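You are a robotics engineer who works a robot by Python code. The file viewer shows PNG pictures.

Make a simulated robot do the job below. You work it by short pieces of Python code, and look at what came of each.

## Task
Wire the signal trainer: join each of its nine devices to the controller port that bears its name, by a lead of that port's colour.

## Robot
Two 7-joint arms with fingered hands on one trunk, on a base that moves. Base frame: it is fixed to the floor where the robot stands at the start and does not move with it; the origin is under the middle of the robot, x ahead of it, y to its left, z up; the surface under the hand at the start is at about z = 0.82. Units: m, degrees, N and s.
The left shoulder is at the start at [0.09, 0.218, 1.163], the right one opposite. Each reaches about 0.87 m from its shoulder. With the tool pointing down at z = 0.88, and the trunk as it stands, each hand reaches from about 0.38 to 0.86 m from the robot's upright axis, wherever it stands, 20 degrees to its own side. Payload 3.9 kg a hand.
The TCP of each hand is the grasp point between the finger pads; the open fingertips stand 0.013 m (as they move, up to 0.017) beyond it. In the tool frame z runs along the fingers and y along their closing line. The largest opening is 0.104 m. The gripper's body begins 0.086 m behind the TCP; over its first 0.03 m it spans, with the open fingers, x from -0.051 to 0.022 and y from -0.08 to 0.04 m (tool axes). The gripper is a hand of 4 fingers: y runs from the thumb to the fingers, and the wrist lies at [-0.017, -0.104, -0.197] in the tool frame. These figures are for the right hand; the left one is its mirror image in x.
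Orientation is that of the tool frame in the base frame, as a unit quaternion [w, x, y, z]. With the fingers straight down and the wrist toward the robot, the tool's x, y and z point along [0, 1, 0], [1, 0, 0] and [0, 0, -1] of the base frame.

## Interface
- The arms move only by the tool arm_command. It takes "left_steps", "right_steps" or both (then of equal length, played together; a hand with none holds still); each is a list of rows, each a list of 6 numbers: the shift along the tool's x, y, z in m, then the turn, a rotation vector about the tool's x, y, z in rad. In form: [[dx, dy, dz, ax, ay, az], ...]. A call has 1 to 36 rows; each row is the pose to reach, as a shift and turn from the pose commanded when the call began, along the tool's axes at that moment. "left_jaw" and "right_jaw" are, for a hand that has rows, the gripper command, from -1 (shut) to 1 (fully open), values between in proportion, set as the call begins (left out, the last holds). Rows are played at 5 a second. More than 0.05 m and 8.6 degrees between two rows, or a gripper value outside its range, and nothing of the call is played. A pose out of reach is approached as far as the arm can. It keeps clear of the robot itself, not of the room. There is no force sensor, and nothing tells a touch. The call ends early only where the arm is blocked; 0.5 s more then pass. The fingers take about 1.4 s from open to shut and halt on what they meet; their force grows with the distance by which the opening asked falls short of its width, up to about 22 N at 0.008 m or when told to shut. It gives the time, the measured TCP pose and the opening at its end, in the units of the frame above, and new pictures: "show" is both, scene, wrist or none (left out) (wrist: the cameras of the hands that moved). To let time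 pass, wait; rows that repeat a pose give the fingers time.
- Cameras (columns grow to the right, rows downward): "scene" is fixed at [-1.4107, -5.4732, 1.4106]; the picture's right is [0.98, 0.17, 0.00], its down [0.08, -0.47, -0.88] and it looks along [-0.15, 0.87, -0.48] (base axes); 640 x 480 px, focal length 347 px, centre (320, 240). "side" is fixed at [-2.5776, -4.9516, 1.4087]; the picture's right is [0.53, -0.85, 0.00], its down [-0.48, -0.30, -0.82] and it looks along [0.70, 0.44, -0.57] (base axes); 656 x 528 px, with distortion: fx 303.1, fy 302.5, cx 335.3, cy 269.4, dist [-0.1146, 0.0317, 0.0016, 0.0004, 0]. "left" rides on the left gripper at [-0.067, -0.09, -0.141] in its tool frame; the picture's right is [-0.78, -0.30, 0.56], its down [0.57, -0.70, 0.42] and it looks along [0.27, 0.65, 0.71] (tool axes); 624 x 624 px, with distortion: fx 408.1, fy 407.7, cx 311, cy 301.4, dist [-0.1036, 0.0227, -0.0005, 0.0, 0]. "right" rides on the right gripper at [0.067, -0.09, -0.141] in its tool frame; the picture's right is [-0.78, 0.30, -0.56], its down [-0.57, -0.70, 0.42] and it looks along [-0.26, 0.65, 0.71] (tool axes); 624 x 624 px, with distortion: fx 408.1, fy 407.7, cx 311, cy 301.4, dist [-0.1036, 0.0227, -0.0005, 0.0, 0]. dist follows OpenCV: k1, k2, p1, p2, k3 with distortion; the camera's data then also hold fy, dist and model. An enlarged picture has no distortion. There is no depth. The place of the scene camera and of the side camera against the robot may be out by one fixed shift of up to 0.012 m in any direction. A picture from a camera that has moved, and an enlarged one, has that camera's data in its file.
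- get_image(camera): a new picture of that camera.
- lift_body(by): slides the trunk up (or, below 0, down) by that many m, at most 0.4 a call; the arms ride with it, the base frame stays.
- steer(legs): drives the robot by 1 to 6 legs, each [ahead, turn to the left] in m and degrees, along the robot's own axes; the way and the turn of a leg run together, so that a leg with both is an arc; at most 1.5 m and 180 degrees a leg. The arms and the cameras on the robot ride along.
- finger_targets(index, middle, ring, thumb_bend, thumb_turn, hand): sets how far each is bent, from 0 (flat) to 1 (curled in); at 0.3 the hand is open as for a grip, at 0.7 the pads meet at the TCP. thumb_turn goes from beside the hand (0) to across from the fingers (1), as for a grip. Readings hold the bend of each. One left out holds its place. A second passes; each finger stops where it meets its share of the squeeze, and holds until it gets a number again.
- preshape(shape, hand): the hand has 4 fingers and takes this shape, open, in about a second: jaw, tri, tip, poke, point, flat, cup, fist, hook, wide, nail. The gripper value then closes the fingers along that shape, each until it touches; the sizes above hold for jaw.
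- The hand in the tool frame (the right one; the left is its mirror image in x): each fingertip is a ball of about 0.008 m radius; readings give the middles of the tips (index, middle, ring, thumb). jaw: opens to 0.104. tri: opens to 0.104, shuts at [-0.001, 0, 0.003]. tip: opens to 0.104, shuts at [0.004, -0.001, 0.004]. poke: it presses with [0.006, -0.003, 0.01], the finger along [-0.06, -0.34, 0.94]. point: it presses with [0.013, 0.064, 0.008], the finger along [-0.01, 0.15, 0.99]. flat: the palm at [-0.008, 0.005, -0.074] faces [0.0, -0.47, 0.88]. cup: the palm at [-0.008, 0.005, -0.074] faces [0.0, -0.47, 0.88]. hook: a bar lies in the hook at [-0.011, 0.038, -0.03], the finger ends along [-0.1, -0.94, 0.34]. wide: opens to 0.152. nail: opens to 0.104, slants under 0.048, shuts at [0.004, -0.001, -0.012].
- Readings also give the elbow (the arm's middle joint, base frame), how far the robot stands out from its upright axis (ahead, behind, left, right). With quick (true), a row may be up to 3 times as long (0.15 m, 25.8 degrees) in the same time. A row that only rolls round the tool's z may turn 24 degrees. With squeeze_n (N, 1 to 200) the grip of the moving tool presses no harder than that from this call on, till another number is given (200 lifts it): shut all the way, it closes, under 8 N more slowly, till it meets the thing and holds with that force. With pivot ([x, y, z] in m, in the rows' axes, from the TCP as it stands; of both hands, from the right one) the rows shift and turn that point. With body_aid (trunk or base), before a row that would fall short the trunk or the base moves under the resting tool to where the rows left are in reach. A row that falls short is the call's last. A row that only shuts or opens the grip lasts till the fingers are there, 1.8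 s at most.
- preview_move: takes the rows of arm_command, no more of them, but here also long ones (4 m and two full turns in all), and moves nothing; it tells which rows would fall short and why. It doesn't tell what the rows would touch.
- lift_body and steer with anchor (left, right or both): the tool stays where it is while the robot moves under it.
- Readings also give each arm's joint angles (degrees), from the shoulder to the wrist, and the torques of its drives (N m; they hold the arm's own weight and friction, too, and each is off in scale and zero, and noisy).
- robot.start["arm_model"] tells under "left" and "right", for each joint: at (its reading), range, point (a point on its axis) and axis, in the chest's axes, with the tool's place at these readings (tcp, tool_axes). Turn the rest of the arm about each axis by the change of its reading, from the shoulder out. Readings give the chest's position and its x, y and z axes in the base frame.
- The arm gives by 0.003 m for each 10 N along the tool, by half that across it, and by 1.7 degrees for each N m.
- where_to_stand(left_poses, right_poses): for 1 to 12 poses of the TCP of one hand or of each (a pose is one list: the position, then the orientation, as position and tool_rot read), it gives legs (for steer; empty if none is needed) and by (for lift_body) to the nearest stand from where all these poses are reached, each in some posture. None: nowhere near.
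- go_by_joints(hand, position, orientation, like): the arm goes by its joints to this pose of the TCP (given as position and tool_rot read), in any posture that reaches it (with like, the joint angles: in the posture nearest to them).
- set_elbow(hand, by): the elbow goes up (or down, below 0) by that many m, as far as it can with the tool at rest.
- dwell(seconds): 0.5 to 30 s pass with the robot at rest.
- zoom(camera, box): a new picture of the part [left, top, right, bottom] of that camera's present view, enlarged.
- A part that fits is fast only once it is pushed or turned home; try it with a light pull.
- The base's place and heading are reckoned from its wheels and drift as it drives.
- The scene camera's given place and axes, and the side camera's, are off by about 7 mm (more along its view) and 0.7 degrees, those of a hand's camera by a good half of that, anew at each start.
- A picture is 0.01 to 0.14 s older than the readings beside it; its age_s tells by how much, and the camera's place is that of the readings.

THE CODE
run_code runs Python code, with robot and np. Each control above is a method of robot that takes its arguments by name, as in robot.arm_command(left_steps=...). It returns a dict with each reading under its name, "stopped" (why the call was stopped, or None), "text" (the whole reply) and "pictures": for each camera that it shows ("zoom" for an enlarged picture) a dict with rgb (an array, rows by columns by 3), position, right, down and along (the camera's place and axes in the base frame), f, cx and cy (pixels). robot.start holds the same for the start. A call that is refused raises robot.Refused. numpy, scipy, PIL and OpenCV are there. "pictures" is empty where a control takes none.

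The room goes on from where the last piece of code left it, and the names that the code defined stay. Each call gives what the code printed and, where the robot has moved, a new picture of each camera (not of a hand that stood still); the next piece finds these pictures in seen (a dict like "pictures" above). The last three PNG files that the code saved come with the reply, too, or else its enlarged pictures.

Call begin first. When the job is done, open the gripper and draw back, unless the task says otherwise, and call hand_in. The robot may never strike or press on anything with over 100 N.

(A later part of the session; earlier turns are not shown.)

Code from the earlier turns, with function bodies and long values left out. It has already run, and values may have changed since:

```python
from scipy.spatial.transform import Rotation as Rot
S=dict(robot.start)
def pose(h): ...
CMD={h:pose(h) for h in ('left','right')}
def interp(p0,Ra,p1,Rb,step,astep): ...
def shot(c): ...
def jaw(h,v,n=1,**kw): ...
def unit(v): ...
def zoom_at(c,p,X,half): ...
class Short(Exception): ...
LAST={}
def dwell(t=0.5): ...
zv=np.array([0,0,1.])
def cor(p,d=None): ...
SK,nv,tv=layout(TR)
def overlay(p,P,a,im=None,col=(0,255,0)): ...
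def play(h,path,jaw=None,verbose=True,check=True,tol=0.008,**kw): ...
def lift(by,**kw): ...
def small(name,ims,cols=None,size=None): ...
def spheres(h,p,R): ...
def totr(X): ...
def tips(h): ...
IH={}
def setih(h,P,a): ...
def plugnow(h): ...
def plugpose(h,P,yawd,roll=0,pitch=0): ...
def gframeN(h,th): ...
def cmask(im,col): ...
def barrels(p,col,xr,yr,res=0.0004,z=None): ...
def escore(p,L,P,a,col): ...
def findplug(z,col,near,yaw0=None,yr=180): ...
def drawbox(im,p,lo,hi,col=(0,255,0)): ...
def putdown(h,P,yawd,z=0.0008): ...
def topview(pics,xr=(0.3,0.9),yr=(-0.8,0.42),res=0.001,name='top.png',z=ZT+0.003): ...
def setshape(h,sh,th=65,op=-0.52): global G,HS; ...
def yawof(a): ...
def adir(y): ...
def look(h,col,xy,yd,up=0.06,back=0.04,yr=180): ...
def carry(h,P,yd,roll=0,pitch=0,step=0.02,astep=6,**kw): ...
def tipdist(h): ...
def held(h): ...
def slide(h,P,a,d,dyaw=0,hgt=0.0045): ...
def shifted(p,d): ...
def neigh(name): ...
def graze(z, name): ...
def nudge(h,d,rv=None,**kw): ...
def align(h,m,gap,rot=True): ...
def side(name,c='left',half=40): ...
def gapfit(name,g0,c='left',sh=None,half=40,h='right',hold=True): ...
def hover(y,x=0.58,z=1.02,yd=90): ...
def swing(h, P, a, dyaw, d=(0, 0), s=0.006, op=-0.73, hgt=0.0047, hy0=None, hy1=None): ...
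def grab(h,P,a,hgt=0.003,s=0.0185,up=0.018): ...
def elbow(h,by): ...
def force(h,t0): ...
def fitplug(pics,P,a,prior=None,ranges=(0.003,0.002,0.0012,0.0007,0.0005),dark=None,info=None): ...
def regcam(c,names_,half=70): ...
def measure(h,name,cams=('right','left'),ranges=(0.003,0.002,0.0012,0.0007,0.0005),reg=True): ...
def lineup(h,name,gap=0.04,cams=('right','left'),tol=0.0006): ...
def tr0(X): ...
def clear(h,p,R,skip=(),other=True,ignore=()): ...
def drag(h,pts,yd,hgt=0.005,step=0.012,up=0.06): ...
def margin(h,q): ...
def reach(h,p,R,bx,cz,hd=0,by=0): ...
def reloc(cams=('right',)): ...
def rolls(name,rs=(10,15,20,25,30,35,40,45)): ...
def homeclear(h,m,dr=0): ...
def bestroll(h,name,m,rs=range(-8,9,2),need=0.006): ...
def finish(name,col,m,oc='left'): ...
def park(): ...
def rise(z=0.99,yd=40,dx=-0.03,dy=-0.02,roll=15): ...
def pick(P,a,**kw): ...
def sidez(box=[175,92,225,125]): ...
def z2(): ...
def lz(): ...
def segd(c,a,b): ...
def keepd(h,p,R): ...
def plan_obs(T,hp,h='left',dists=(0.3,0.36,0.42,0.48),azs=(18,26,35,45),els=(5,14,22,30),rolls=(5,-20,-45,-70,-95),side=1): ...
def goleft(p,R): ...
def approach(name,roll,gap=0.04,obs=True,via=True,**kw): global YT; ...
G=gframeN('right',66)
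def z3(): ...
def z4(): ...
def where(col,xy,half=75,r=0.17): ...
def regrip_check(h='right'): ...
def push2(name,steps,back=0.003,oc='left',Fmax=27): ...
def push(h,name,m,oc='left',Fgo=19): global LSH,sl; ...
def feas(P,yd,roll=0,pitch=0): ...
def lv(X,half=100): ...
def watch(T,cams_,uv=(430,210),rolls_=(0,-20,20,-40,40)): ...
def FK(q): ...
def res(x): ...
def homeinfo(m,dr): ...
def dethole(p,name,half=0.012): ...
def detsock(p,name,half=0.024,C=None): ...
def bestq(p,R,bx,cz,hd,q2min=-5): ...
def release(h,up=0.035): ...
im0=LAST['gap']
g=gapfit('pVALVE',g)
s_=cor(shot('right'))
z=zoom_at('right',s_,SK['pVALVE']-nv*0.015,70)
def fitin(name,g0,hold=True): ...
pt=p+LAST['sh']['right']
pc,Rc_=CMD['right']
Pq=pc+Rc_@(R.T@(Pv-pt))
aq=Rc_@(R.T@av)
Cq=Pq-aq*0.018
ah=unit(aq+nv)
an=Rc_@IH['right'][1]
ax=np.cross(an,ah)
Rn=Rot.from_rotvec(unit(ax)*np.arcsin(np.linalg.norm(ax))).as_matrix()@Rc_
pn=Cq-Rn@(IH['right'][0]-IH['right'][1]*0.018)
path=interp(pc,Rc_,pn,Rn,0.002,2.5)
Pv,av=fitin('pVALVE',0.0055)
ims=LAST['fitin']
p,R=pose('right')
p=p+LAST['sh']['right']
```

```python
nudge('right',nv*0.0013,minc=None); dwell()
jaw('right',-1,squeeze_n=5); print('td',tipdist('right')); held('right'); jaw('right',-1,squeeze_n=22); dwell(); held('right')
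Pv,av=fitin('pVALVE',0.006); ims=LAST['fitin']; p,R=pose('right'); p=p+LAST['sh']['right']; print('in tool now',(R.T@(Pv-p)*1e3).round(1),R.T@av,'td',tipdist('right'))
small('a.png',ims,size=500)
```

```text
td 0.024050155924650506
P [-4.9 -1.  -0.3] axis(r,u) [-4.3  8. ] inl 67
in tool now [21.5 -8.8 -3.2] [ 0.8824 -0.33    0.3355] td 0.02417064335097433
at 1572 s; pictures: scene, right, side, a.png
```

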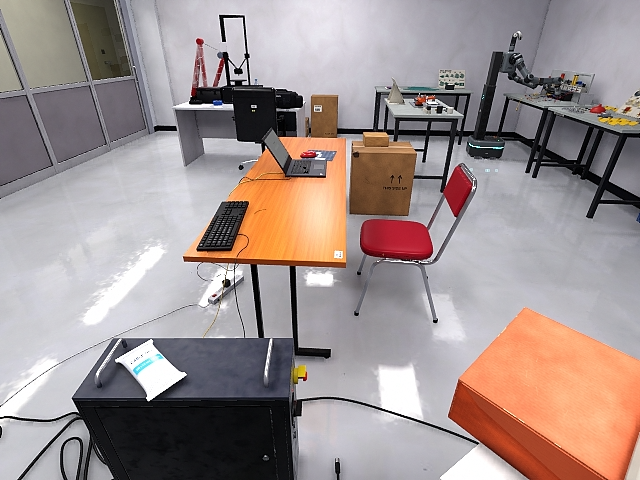

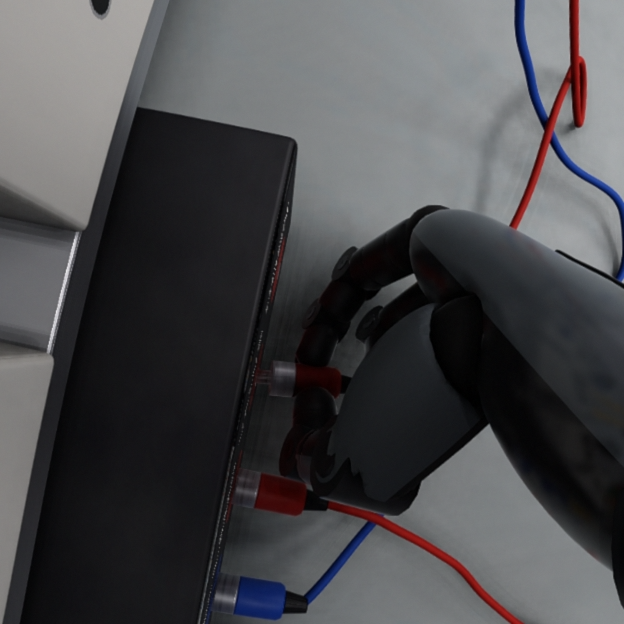

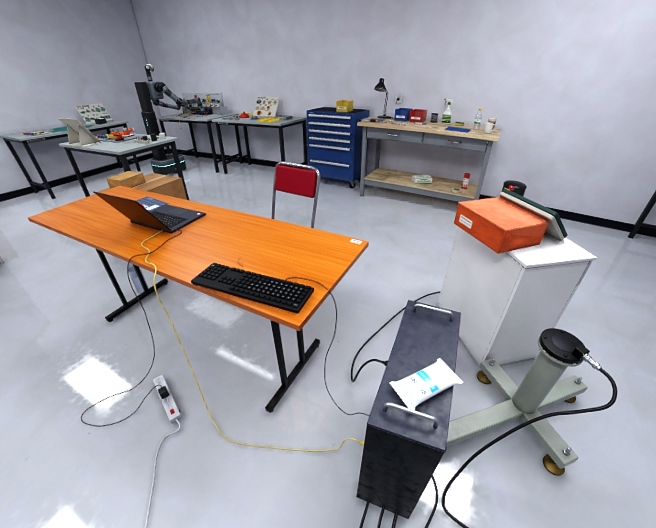

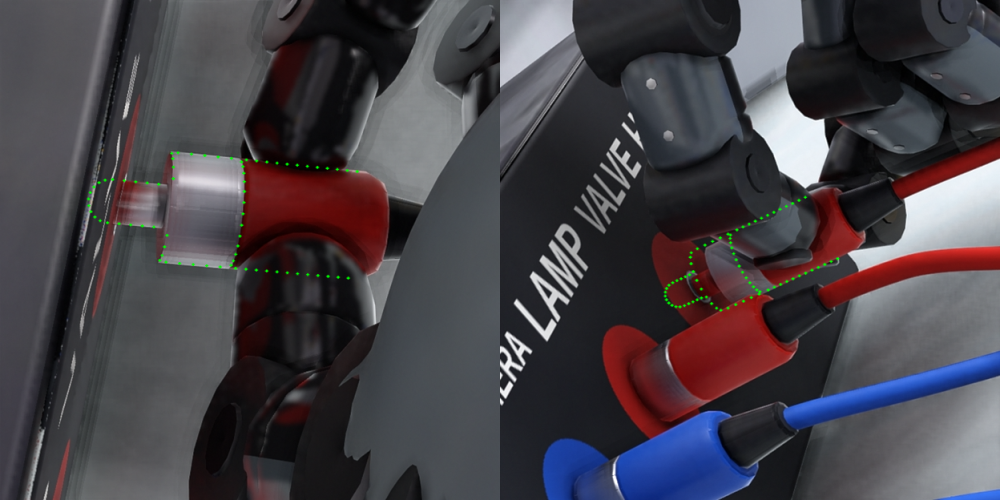

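```python
IH['right']=(np.array([0.0205,-0.0088,-0.0035]),unit(np.array([0.88,-0.325,0.35])))
nudge('right',-av*0.008,step=0.002,minc=None); nudge('right',-nv*0.036+zv*0.001,step=0.008,minc=None); dwell(); held('right')
m=lineup('right','pVALVE',0.04); print(homeinfo(m,0)[0]); print([(d,homeclear('right',m,d)) for d in (-8,-4,0,4,8)])
```

```text
tip(depth,right,up) [-42.04  -1.57   1.2 ] axis(r,u) [-10.1  10.5] inl 103 td 24.9 tool [ 17.6 -11.1  -4. ] [ 0.837 -0.429  0.339]  r:[-1.3  1.6 -0.1]2 l:[1.8 0.6 1.6]2
tip(depth,right,up) [-38.92  -1.21  -0.62] axis(r,u) [-0.5  0. ] inl 99 td 24.9 tool [ 19.  -11.   -3.7] [ 0.835 -0.432  0.342]  r:[-1.9  1.8  0.1]2 l:[1.7 0.6 1.6]2
tip(depth,right,up) [-39.82   0.04   0.2 ] axis(r,u) [-0.5  0. ] inl 97 td 24.9 tool [ 19.2 -10.3  -4.2] [ 0.835 -0.431  0.341]  r:[-1.9  2.3  0.1]2 l:[1.7 0.6 1.6]2
{'cam': [0.032, 0.152, 0.173], 'tip_': [-0.007, 0.108, 0.028], 'idip': [-0.027, 0.164, -0.008], 'rpip': [-0.067, 0.144, 0.012]}
[(-8, (-0.0087, 'cam', 'horn')), (-4, (0.0002, 'cam', 'horn')), (0, (0.005, 'cam', 'beam')), (4, (-0.0003, 'cam', 'beam')), (8, (-0.0005, 'cam', 'beam'))]
at 1579 s; pictures: scene, right, side, a.png
```

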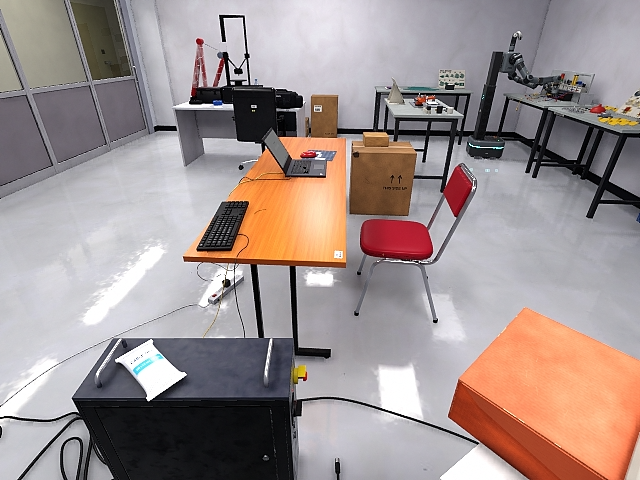

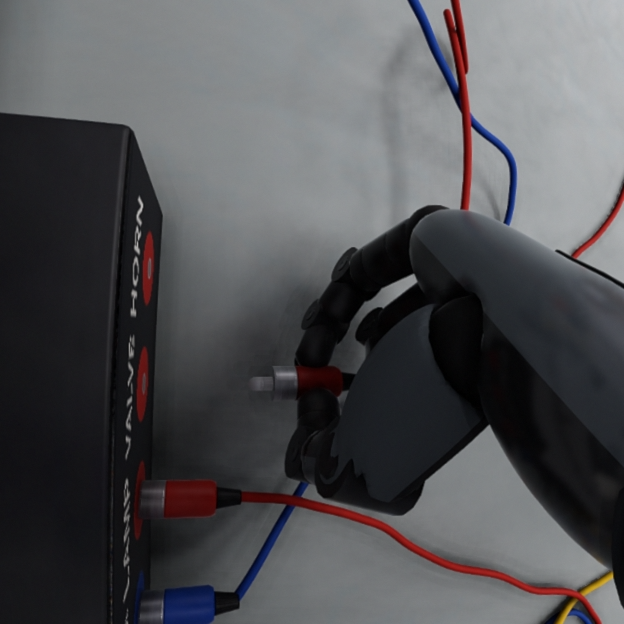

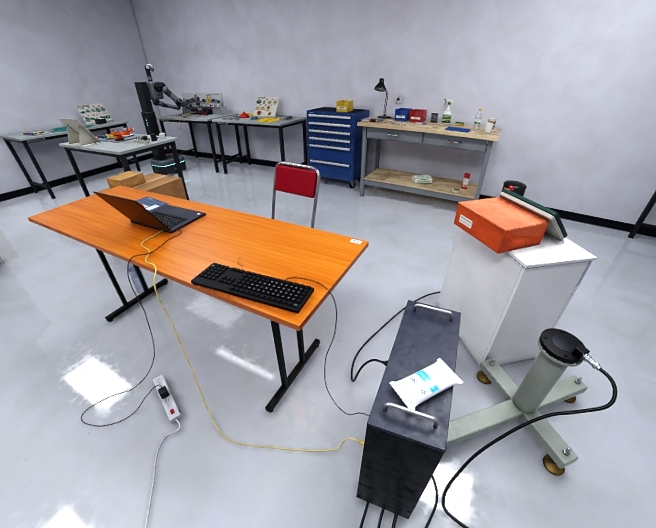

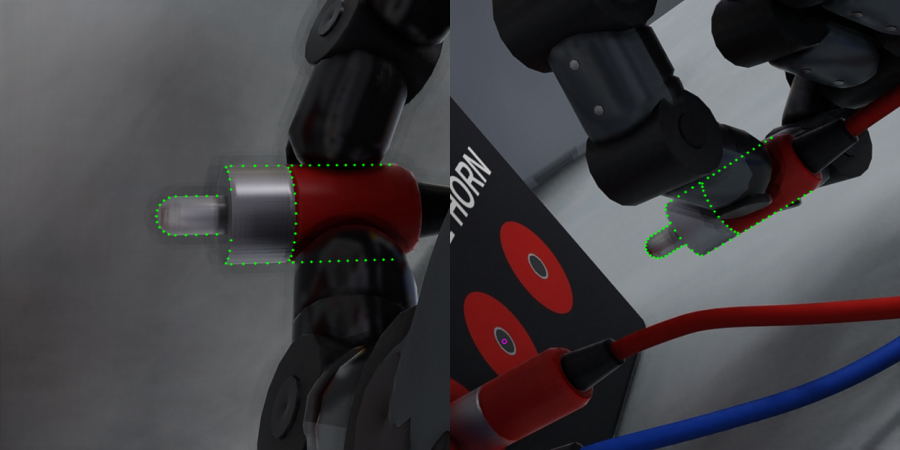

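```python
h='right'; sl=cor(shot('left')); LSH=LAST['sh']['left']; e=m[2]
nudge(h,nv*(-e[0]-0.005)-0.5*(tv*e[1]+zv*e[2]),step=0.008,minc=None); nudge(h,nv*0.003,step=0.002,minc=None); dwell(); t0=np.array(S['right_joint torques'])
for d in (0.0055,0.0045,0.003):
    nudge(h,nv*d,step=0.002,minc=None,tol=0.016); dwell(); print(force(h,t0).round(1),end=' ')
nudge(h,-nv*0.0055,step=0.002,minc=None,tol=0.016); dwell(); print(force(h,t0).round(1))
jaw(h,-1,squeeze_n=4); dwell(); held(h)
def intool():
    Pv,av=fitin('pVALVE',0.005); p,R=pose('right'); p=p+LAST['sh']['right']; print('  in tool',(R.T@(Pv-p)*1e3).round(1),(R.T@av).round(3),'td %.1f'%(tipdist('right')*1e3),'F',force('right',t0).round(1)); return Pv,av
Pv,av=intool(); ims=list(LAST['fitin'])
def turn_about_pinch(deg):
    pc,Rc_=CMD[h]; C=pc+Rc_@np.array([0.0042,-0.0032,-0.010]); u=Rc_@G[1][:,2]; u=unit(u-nv*(u@nv)); Q_=Rot.from_rotvec(u*np.radians(deg)).as_matrix()
    path=[(C+Rot.from_rotvec(u*np.radians(deg*k/8)).as_matrix()@(pc-C),Rot.from_rotvec(u*np.radians(deg*k/8)).as_matrix()@Rc_) for k in range(1,9)]
    c=min(clear(h,a_,b_,('itip','ttip'),other=False) for a_,b_ in path); print('turn',deg,c)
    if c[0]<0.001: raise Short(str(c))
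    play(h,path,verbose=False); dwell()
turn_about_pinch(14); held(h); Pv,av=intool(); small('a.png',ims+list(LAST['fitin']),cols=2,size=450)
```

```text
[ 2.8 -0.1  0.2] [ 7.3 -0.5 -0.6] [10.8 -0.9 -0.8] [2.3 0.  0. ]
P [-5.1 -0.3  0.1] axis(r,u) [ 0.2 -1.1] inl 63
  in tool [ 18.3 -10.2  -2.6] [ 0.839 -0.414  0.353] td 25.0 F [ 1.7  0.5 -0.4]
turn 14 (0.0014, 'tip_', 'ctrl')
P [-4.7  0.4 -0.1] axis(r,u) [-4.8 -0. ] inl 70
  in tool [19.4 -6.6 -2.8] [ 0.878 -0.263  0.401] td 24.2 F [ 2.5 -1.4  0.2]
at 1591 s; pictures: scene, right, side, a.png
```

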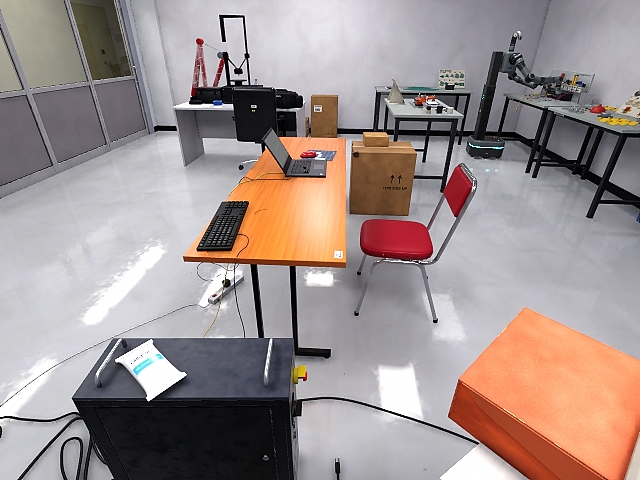

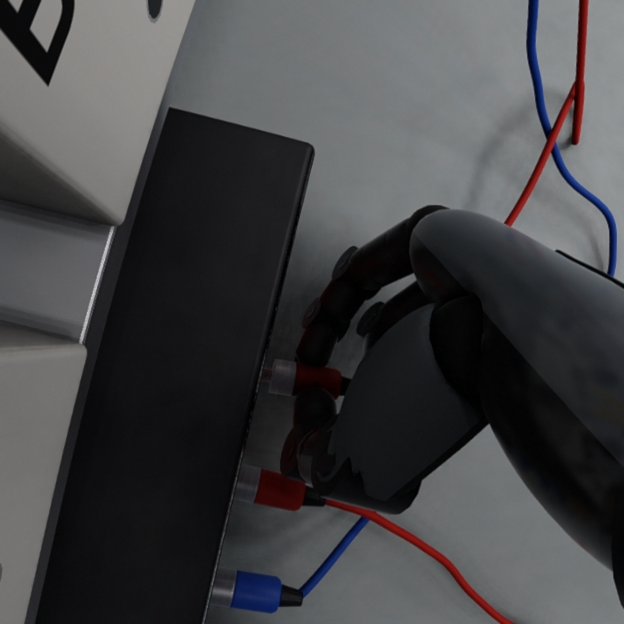

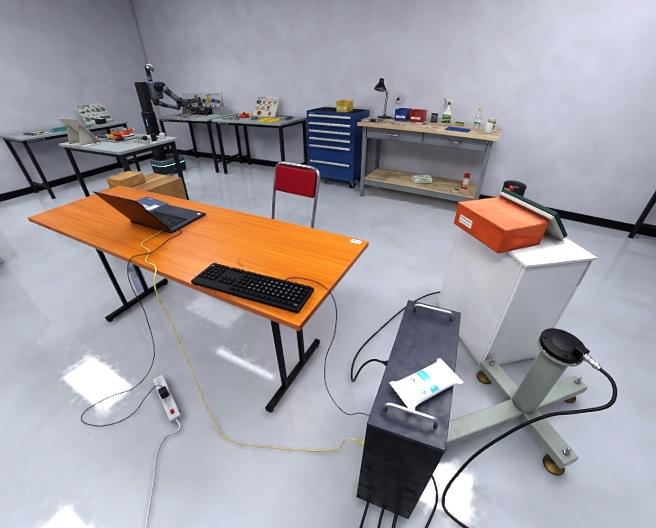

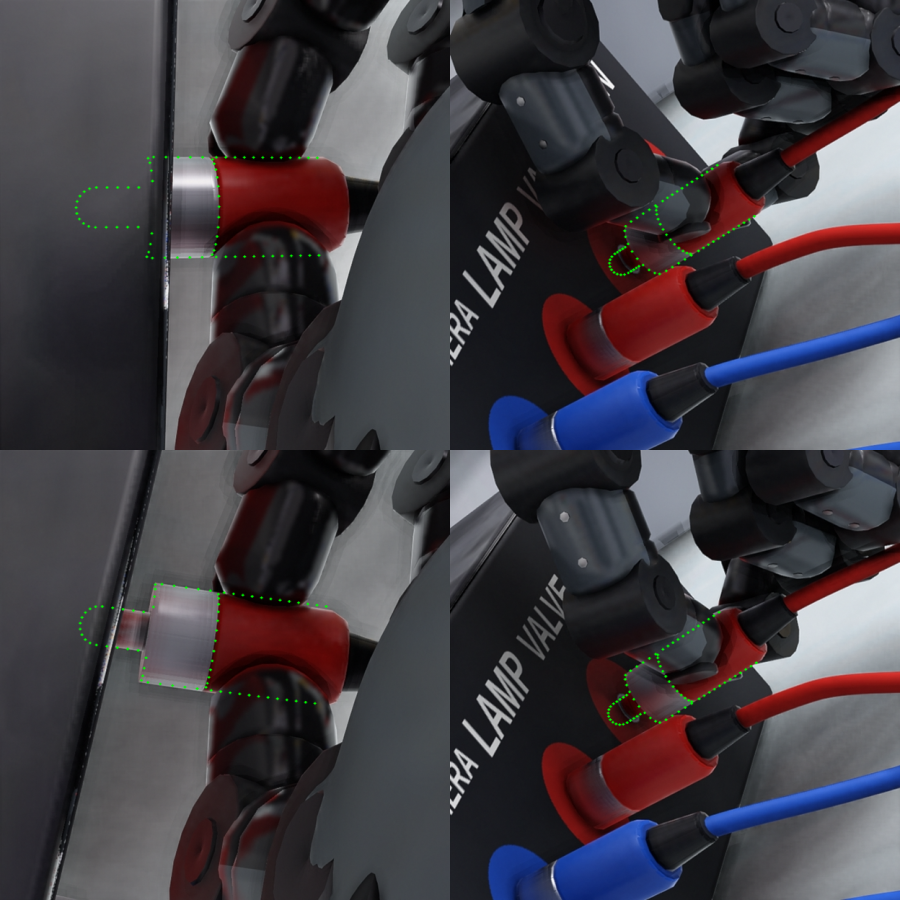

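```python
nudge(h,-tv*0.002,step=0.001,minc=None); dwell(); Pv,av=intool()
jaw(h,-1,squeeze_n=22); dwell(); held(h); Pv,av=intool(); small('a.png',LAST['fitin'],size=450)
```

```text
P [-4.6  0.6 -0.3] axis(r,u) [-2.5  0.7] inl 73
  in tool [20.4 -5.  -1.9] [ 0.896 -0.239  0.374] td 24.2 F [ 3.  -2.1  0.5]
P [-6.1  0.2  0.3] axis(r,u) [-3.4  2.3] inl 68
  in tool [19.  -7.  -3.6] [ 0.895 -0.268  0.357] td 23.3 F [ 1.8 -2.8  1.7]
at 1593 s; pictures: scene, side, a.png
```

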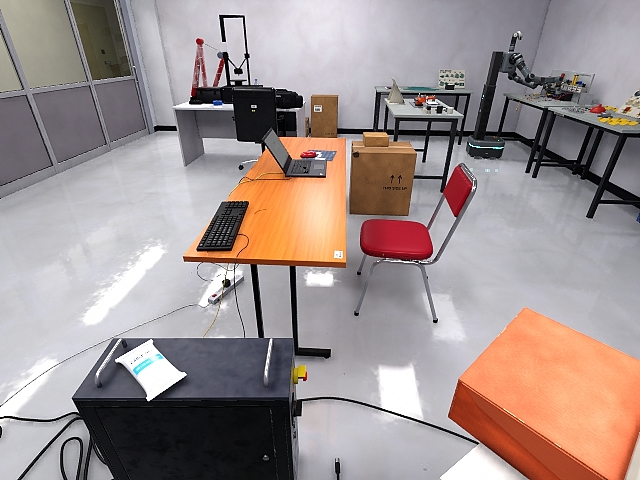

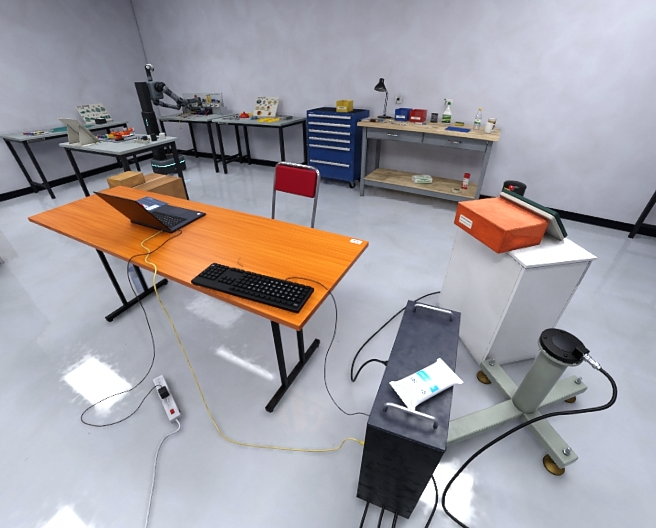

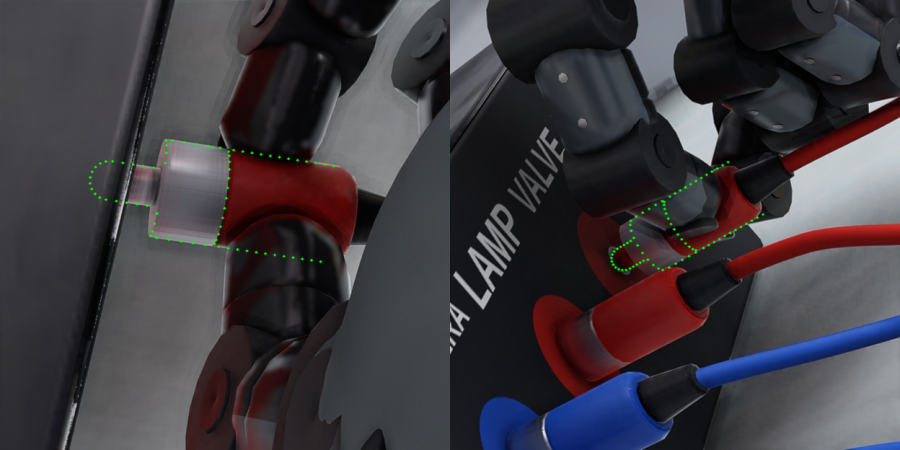

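```python
print(clear(h,CMD[h][0]+nv*0.008,CMD[h][1],('itip','ttip'),other=False))
at=0
for to in (0.004,0.007,0.009,0.011,0.013,0.015):
    nudge(h,nv*(to-at),step=0.002,minc=None,tol=0.017); at=to; dwell(); F=force(h,t0); print(to,end=' ')
    Pv,av=fitin('pVALVE',0.003); g=-(Pv-SK['pVALVE'])@nv; print('    F',F.round(1),'td %.1f'%(tipdist(h)*1e3))
    if g<0.001 or F[0]>24: break
small('a.png',LAST['fitin'],size=450)
```

```text
(0.0011, 'tip_', 'ctrl')
0.004 P [-5.5  1.5  1.1] axis(r,u) [3.1 1.8] inl 47
    F [ 9.2 -3.1 -0.4] td 23.5
0.007 P [-4.3  1.   1.3] axis(r,u) [-7.3  4.7] inl 65
    F [14.7 -3.  -0.9] td 23.7
0.009 P [-4.9  1.1  1.4] axis(r,u) [1.2 2.8] inl 43
    F [17.1 -3.  -2.2] td 24.5
0.011 P [-4.4  1.2  1.4] axis(r,u) [-7.2  5.8] inl 51
    F [19.8 -3.1 -3.3] td 24.2
0.013 P [-4.1  0.9  1.6] axis(r,u) [-7.4  5.1] inl 45
    F [21.6 -3.  -3.1] td 24.2
0.015 P [-4.4  0.1 -0.4] axis(r,u) [-8.7  5.5] inl 66
    F [23.1 -2.9 -3.4] td 25.4
at 1599 s; pictures: scene, right, side, a.png
```

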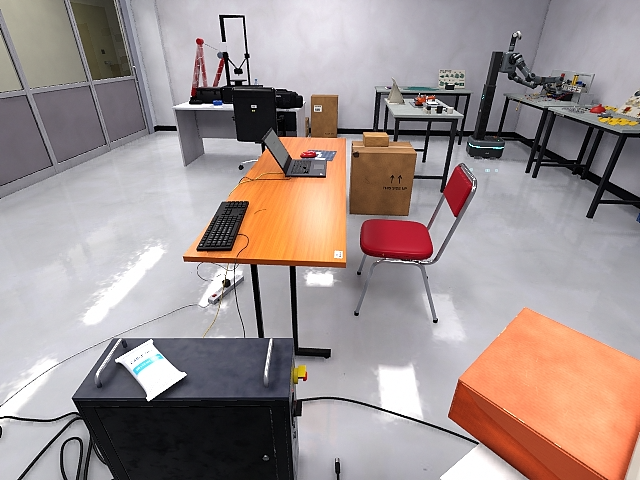

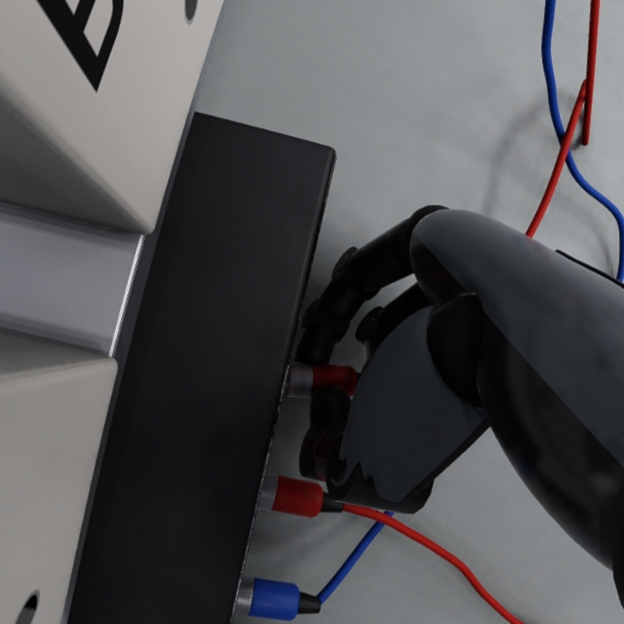

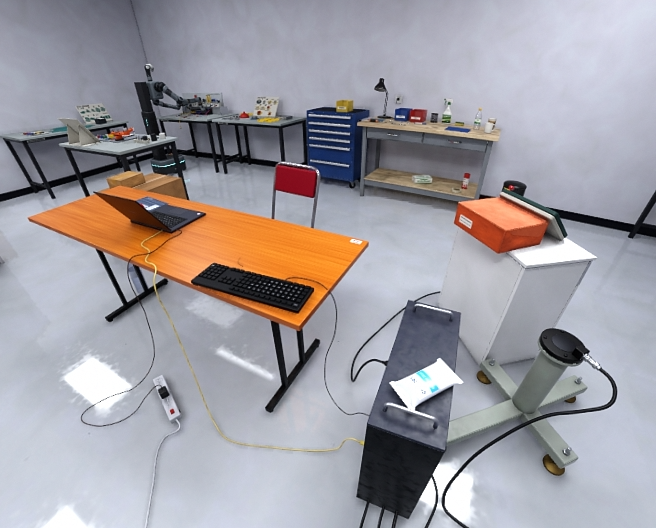

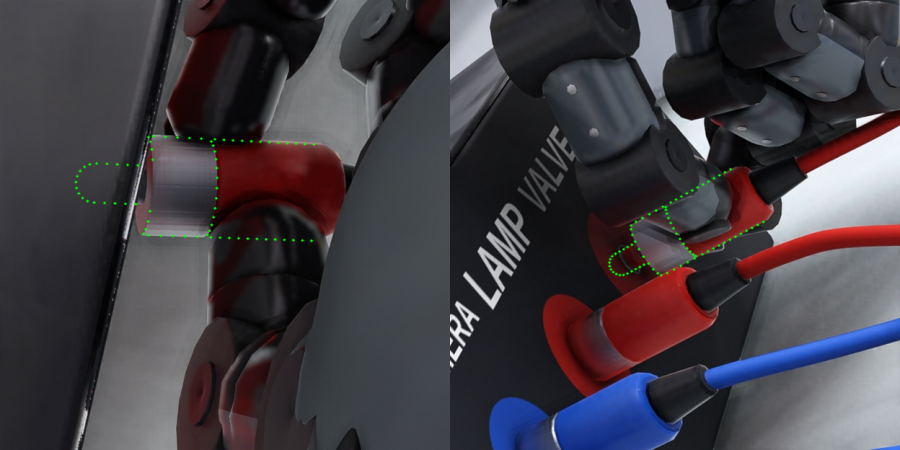

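```python
side_dir=unit(-0.85*tv+0.53*zv)
for k in range(5):
    nudge(h,side_dir*0.0012,step=0.0012,minc=None,tol=0.018); dwell(); F=force(h,t0)
    Pv,av=fitin('pVALVE',0.003); g=-(Pv-SK['pVALVE'])@nv; print('    F',F.round(1),'td %.1f'%(tipdist(h)*1e3))
    if g<0.0012 or F[0]<15 or abs(F[1])>9: break
small('a.png',LAST['fitin'],size=450); print({k:v for k,v in S.items() if k.startswith('right') and ('bend' in k or 'finger' in k or 'tip' in k)})
```

```text
P [-4.4  0.1 -0.5] axis(r,u) [-8.3  5.6] inl 64
    F [23.6 -4.7 -3.4] td 25.4
P [-5.6  1.4 -0.9] axis(r,u) [6.2 0.7] inl 49
    F [24.2 -5.5 -2.3] td 25.4
P [-5.   0.8 -0.1] axis(r,u) [4.7 1.3] inl 51
    F [25.7 -6.4 -2.6] td 25.4
P [-3.4  0.5  0.2] axis(r,u) [-6.6  4.6] inl 63
    F [23.6 -7.9 -1.4] td 25.4
P [-3.3  0.5  0.2] axis(r,u) [-6.3  4.2] inl 61
    F [24.8 -7.8 -0.5] td 25.4
{'right_bend': [0.75, 1.0, 1.0, 0.5, 1.0], 'right_fingertips': [[0.0077, 0.0091, -0.0107], [-0.0109, -0.0024, -0.0575], [-0.0298, -0.0051, -0.0644], [-0.0072, -0.0109, -0.0155]]}
at 1603 s; pictures: scene, side, a.png
```

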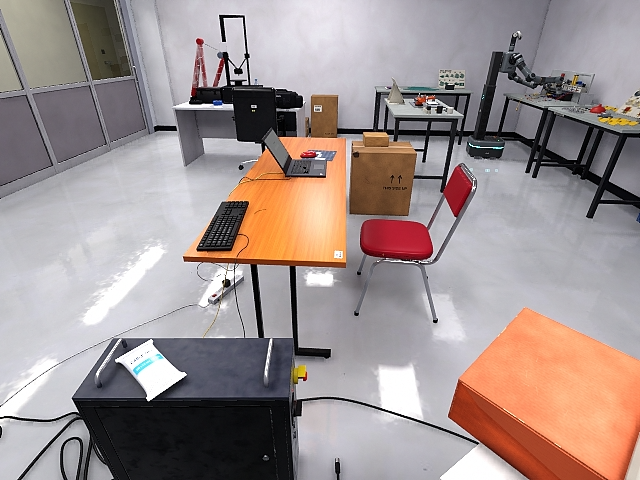

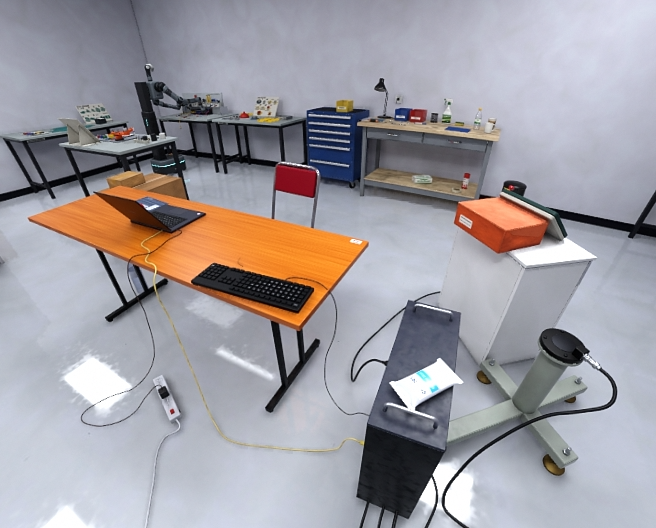

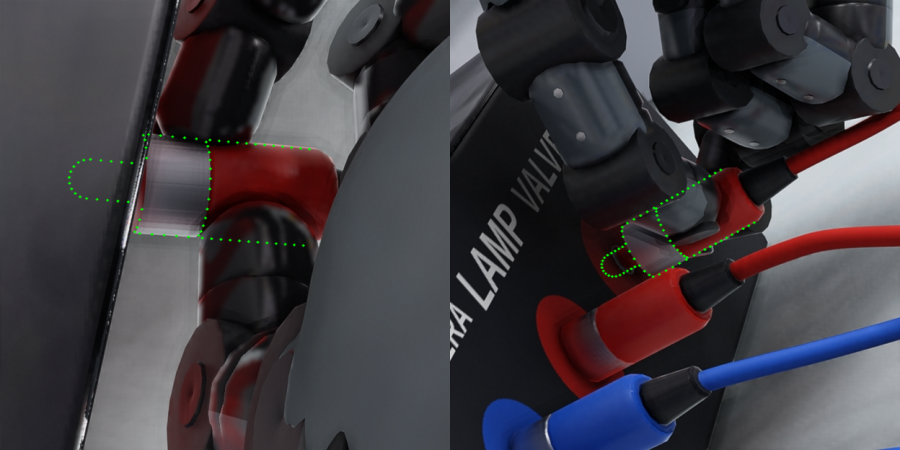

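```python
nudge(h,-nv*0.007-side_dir*0.003,step=0.002,minc=None,tol=0.018); dwell(); print(force(h,t0).round(1))
nudge(h,-nv*0.004-side_dir*0.002,step=0.002,minc=None,tol=0.018); dwell(); F=force(h,t0); print(F.round(1))
if F[0]>3: nudge(h,-nv*0.0015,step=0.002,minc=None,tol=0.018); dwell(); print(force(h,t0).round(1))
jaw(h,-0.68,squeeze_n=5); dwell(); Pv,av=intool(); ims=list(LAST['fitin'])
def setaround(Pv,av,Pt,at_):
    p,R=pose('right'); pt=p+LAST['sh']['right']; pc,Rc_=CMD['right']
    Pq=pc+Rc_@(R.T@(Pv-pt)); aq=Rc_@(R.T@av); Cq=Pq-aq*0.018; ah=unit(aq+2*nv); at_=unit(np.array(at_)); Ct=np.array([0.0042,-0.0032,-0.010])
    ax=np.cross(Rc_@at_,ah); Rn=Rot.from_rotvec(unit(ax)*np.arcsin(np.linalg.norm(ax))).as_matrix()@Rc_
    pn=Cq-Rn@(Ct+at_*Pt); IH['right']=(Ct+at_*(0.018+Pt),at_)
    print('shift',((totr(pn)-totr(pc))*1e3).round(1),'turn %.1f'%np.degrees(np.linalg.norm(ax)),'home',clear('right',pn+nv*0.006,Rn,skip=('itip','ttip'),other=False))
    return interp(pc,Rc_,pn,Rn,0.002,2.5)
path=setaround(Pv,av,0.0015,[0.92,-0.15,0.365]); small('a.png',ims,size=450)
```

```text
[ 8.  -6.2  0.9]
[ 1.  -4.5  1.1]
P [-4.7 -0.7  0.3] axis(r,u) [0.4 3.4] inl 80
  in tool [16.9 -3.2 -5.1] [ 0.924 -0.22   0.312] td 33.1 F [ 0.9  0.3 -0.2]
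shift [-5.8  2.1 -2.5] turn 3.3 home (0.006, 'idip', 'ctrl')
at 1608 s; pictures: scene, right, side, a.png
```

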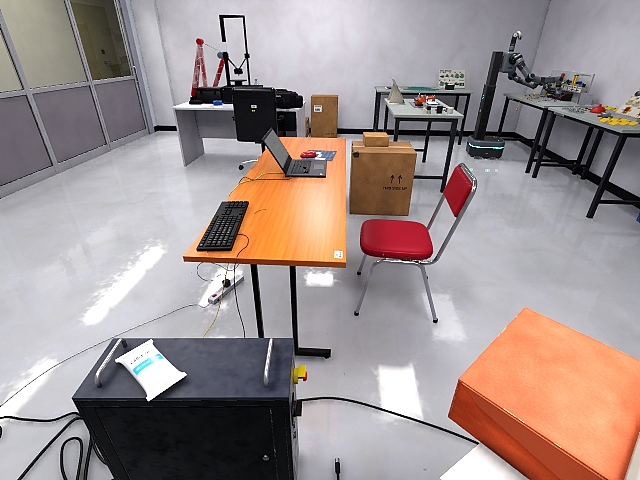

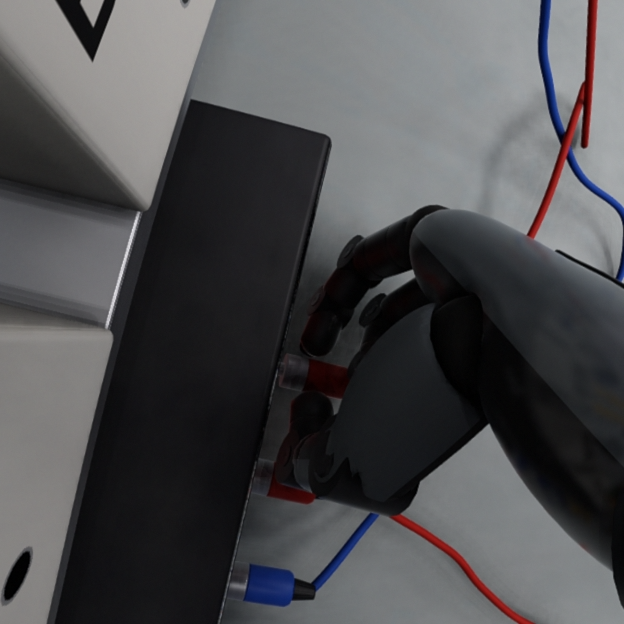

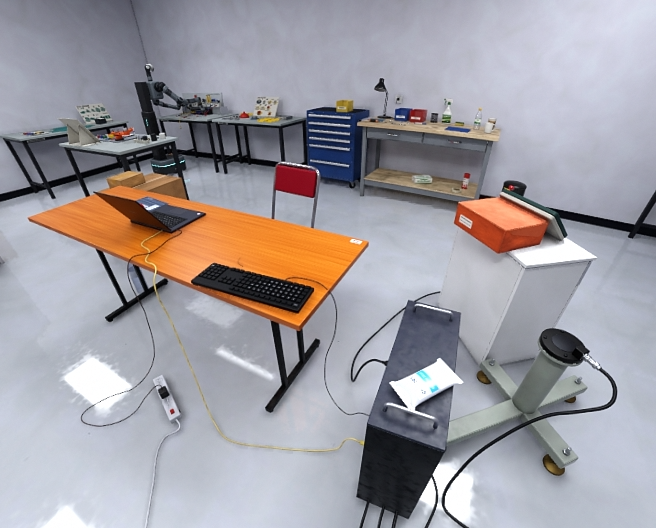

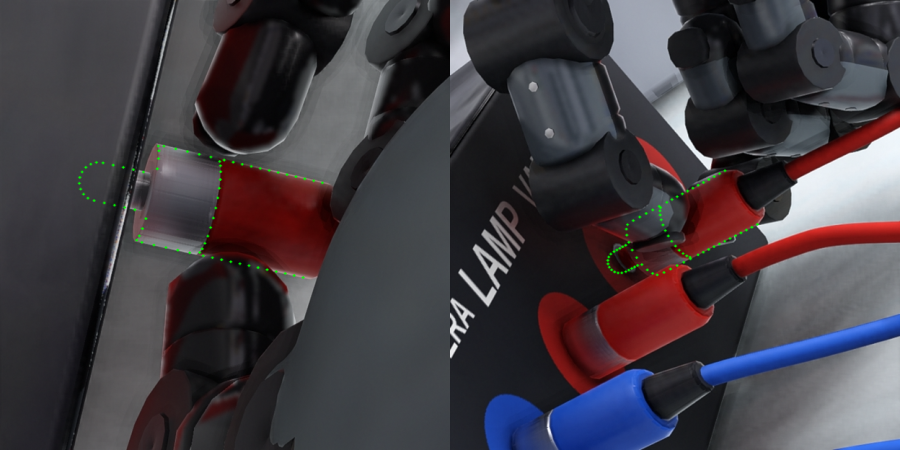

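```python
path=setaround(Pv,av,0.0015,[0.925,-0.11,0.365]); play(h,path,verbose=False); dwell(); t0=np.array(S['right_joint torques'])
jaw(h,-1,squeeze_n=5); held(h); print(force(h,t0).round(1)); jaw(h,-1,squeeze_n=18); dwell(); held(h); Pv,av=intool(); print(S['right_fingertips'][3]); ims=list(LAST['fitin'])
at=0
for to in (0.004,0.007,0.009,0.011,0.013):
    nudge(h,nv*(to-at),step=0.002,minc=None,tol=0.017); at=to; dwell(); F=force(h,t0); print(to,end=' ')
    Pv,av=fitin('pVALVE',0.002); g=-(Pv-SK['pVALVE'])@nv; print('    F',F.round(1),'td %.1f'%(tipdist(h)*1e3),S['right_fingertips'][3])
    if g<0.001 or F[0]>23: break
small('a.png',ims+list(LAST['fitin']),cols=2,size=450)
```

```text
shift [-5.7  2.2 -2.5] turn 5.6 home (0.0046, 'idip', 'ctrl')
[-0.3  0.1 -0.6]
P [-5.7 -0.  -0.1] axis(r,u) [-1.6  4.5] inl 85
  in tool [22.5 -4.7 -4. ] [ 0.926 -0.173  0.336] td 24.5 F [-0.2 -0.5 -0.4]
[0.0001, -0.0126, -0.0138]
0.004 P [-3.9  0.3 -0.2] axis(r,u) [-3.6  7. ] inl 78
    F [ 7.6 -0.1 -1.6] td 25.6 [-0.0006, -0.0135, -0.014]
0.007 P [-5.5 -0.1 -0.1] axis(r,u) [-5.   7.5] inl 71
    F [13.9 -0.2 -2.6] td 24.7 [-0.0021, -0.0119, -0.0135]
0.009 P [-3.9  0.6 -1.3] axis(r,u) [-5.3  7.7] inl 72
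    F [15.5 -1.2 -2.7] td 25.2 [-0.0029, -0.0119, -0.0146]
0.011 P [-5.1 -0.5 -0.7] axis(r,u) [-5.9  1.6] inl 67
    F [17.4 -0.3 -3.3] td 23.5 [-0.0029, -0.0119, -0.0146]
0.013 P [-5.   0.5 -0.1] axis(r,u) [-6.3  8. ] inl 81
    F [20.  0. -4.] td 24.0 [-0.0032, -0.0122, -0.0151]
at 1617 s; pictures: scene, right, side, a.png
```

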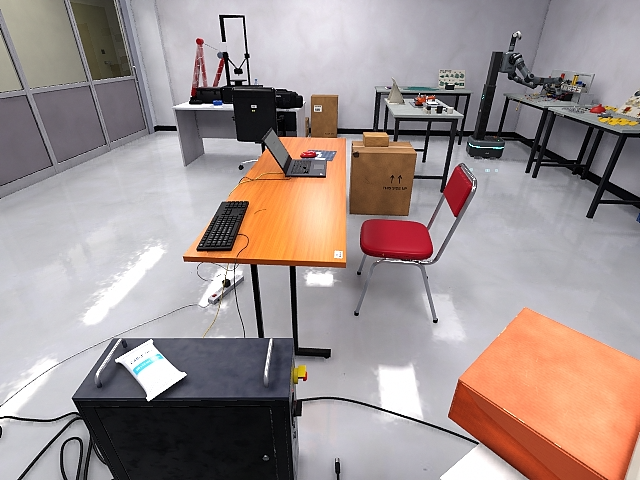

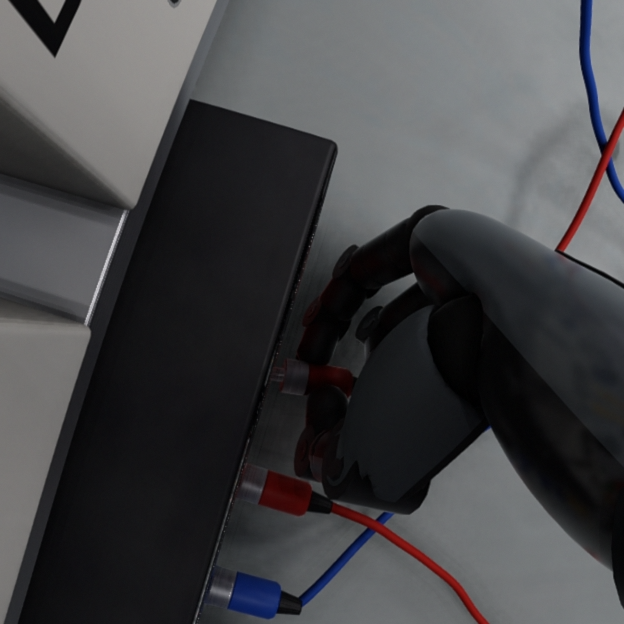

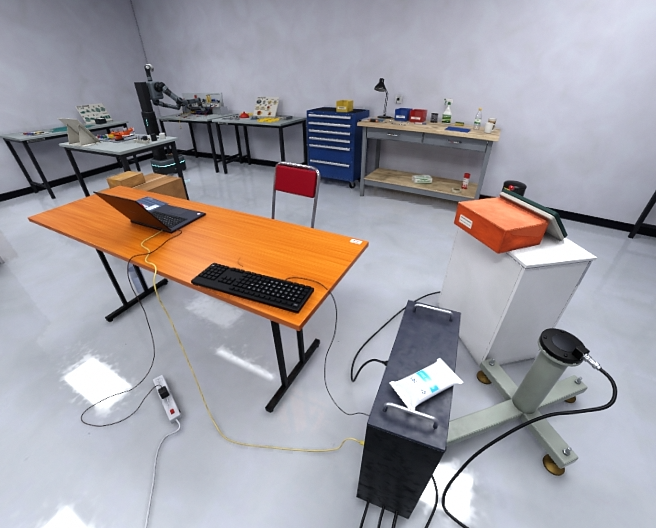

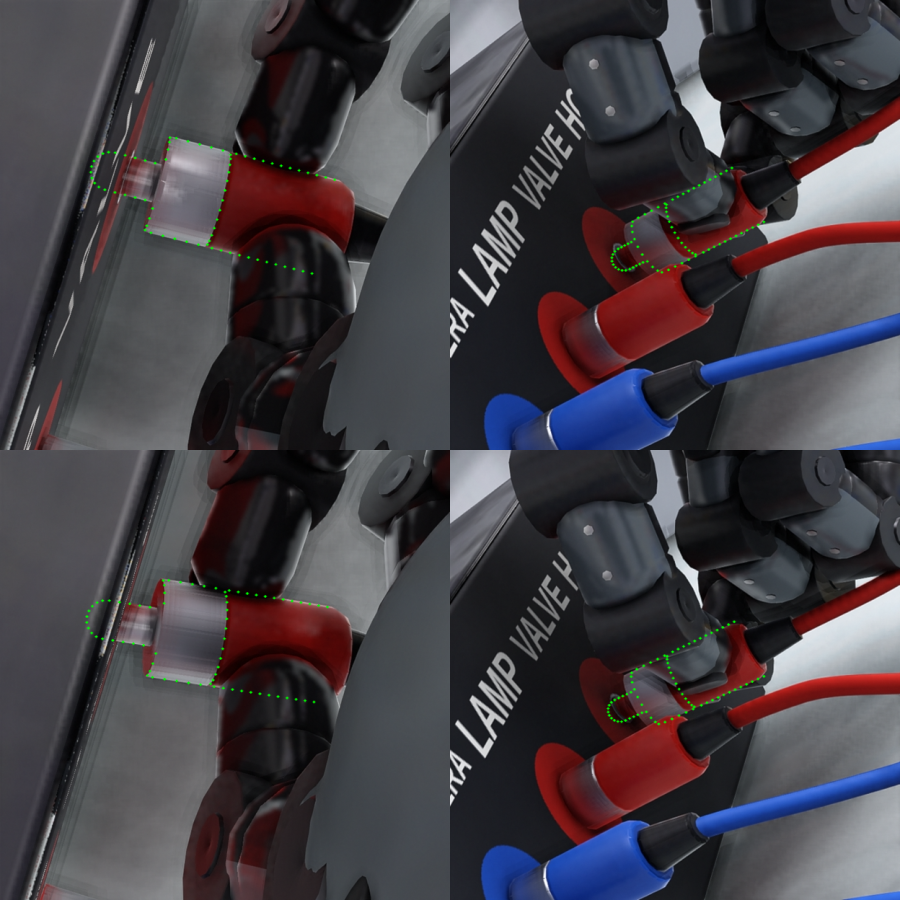

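```python
side_dir=unit(-0.6*tv+0.8*zv); sh_=0
for k in range(6):
    nudge(h,side_dir*0.0012,step=0.0012,minc=None,tol=0.018); sh_+=0.0012; dwell(); F=force(h,t0)
    Pv,av=fitin('pVALVE',0.002); g=-(Pv-SK['pVALVE'])@nv; print('    F',F.round(1),'td %.1f'%(tipdist(h)*1e3))
    if g<0.0012 or F[0]<15 or abs(F[1])>8: break
small('a.png',LAST['fitin'],size=450)
```

```text
P [-5.   0.5 -0.1] axis(r,u) [-6.4  7.7] inl 78
    F [19.  -1.2 -2.5] td 24.0
P [-4.9  1.  -0.4] axis(r,u) [-6.5  7.4] inl 69
    F [18.8 -2.5 -1.4] td 24.0
P [-4.9  0.9 -0.4] axis(r,u) [-6.5  7.2] inl 73
    F [16.9 -2.5 -1.7] td 24.0
P [-5.6  1.7 -0.7] axis(r,u) [-6.5  6.4] inl 76
    F [17.5 -3.7 -0.1] td 24.2
P [-5.4  1.4 -0.5] axis(r,u) [3.2 3.1] inl 61
    F [18.2 -3.8 -0.1] td 24.2
P [-5.4  0.6 -0.8] axis(r,u) [-5.9  5.2] inl 74
    F [17.4 -5.5  0.7] td 24.2
at 1623 s; pictures: scene, side, a.png
```

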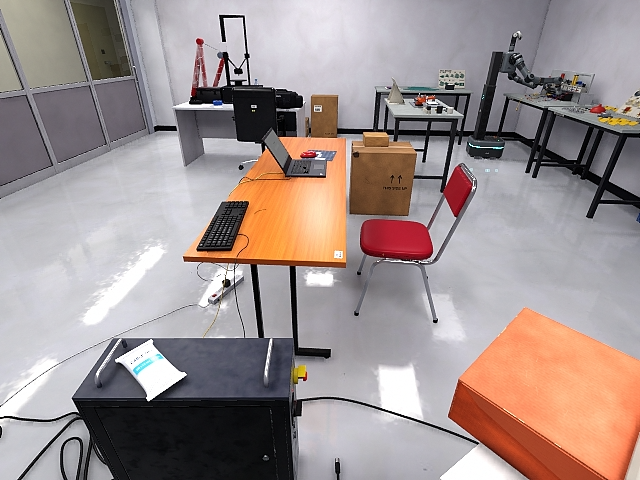

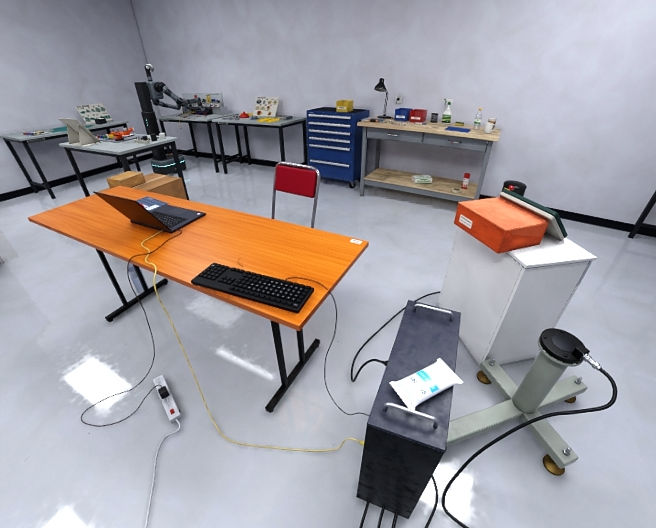

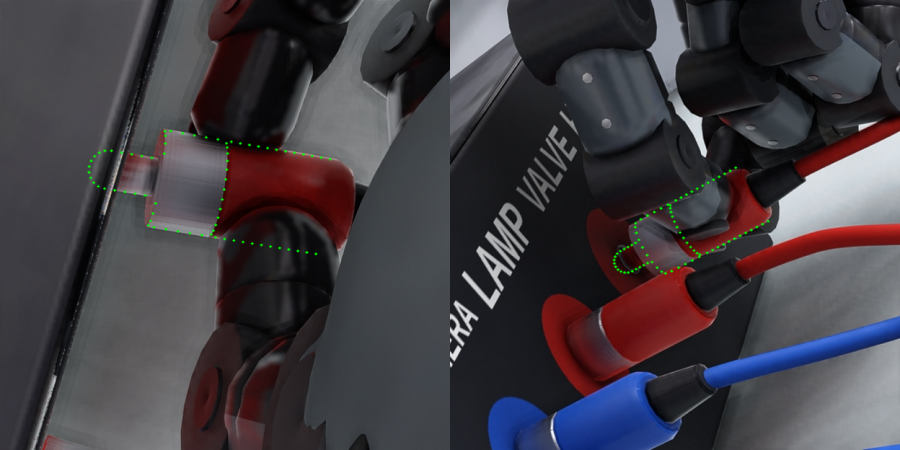

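```python
tot=side_dir*sh_; sd2=unit(-0.8*tv+0.6*zv)
for k in range(6):
    da=0.001 if F[0]<20 else 0.0; at+=da; tot=tot+sd2*0.0012
    nudge(h,sd2*0.0012+nv*da,step=0.002,minc=None,tol=0.022); dwell(); F=force(h,t0)
    Pv,av=fitin('pVALVE',0.002); g=-(Pv-SK['pVALVE'])@nv; print('    F',F.round(1),'td %.1f'%(tipdist(h)*1e3))
    if g<0.0012 or F[0]<14.5 or abs(F[1])>11: break
small('a.png',LAST['fitin'],size=450); print(at,tot)
```

```text
P [-3.7  0.  -0.4] axis(r,u) [-4.8  4. ] inl 58
    F [19.7 -6.   0.1] td 24.9
P [-2.8  1.  -0.5] axis(r,u) [-4.1  3.2] inl 51
    F [19.1 -6.5  1.1] td 24.9
P [-0.7 -0.1  0.1] axis(r,u) [-2.5  2.4] inl 56
    F [15.5 -6.9  1.3] td 24.9
0.016 [-0.0006  0.0072  0.0079]
at 1626 s; pictures: scene, right, side, a.png
```

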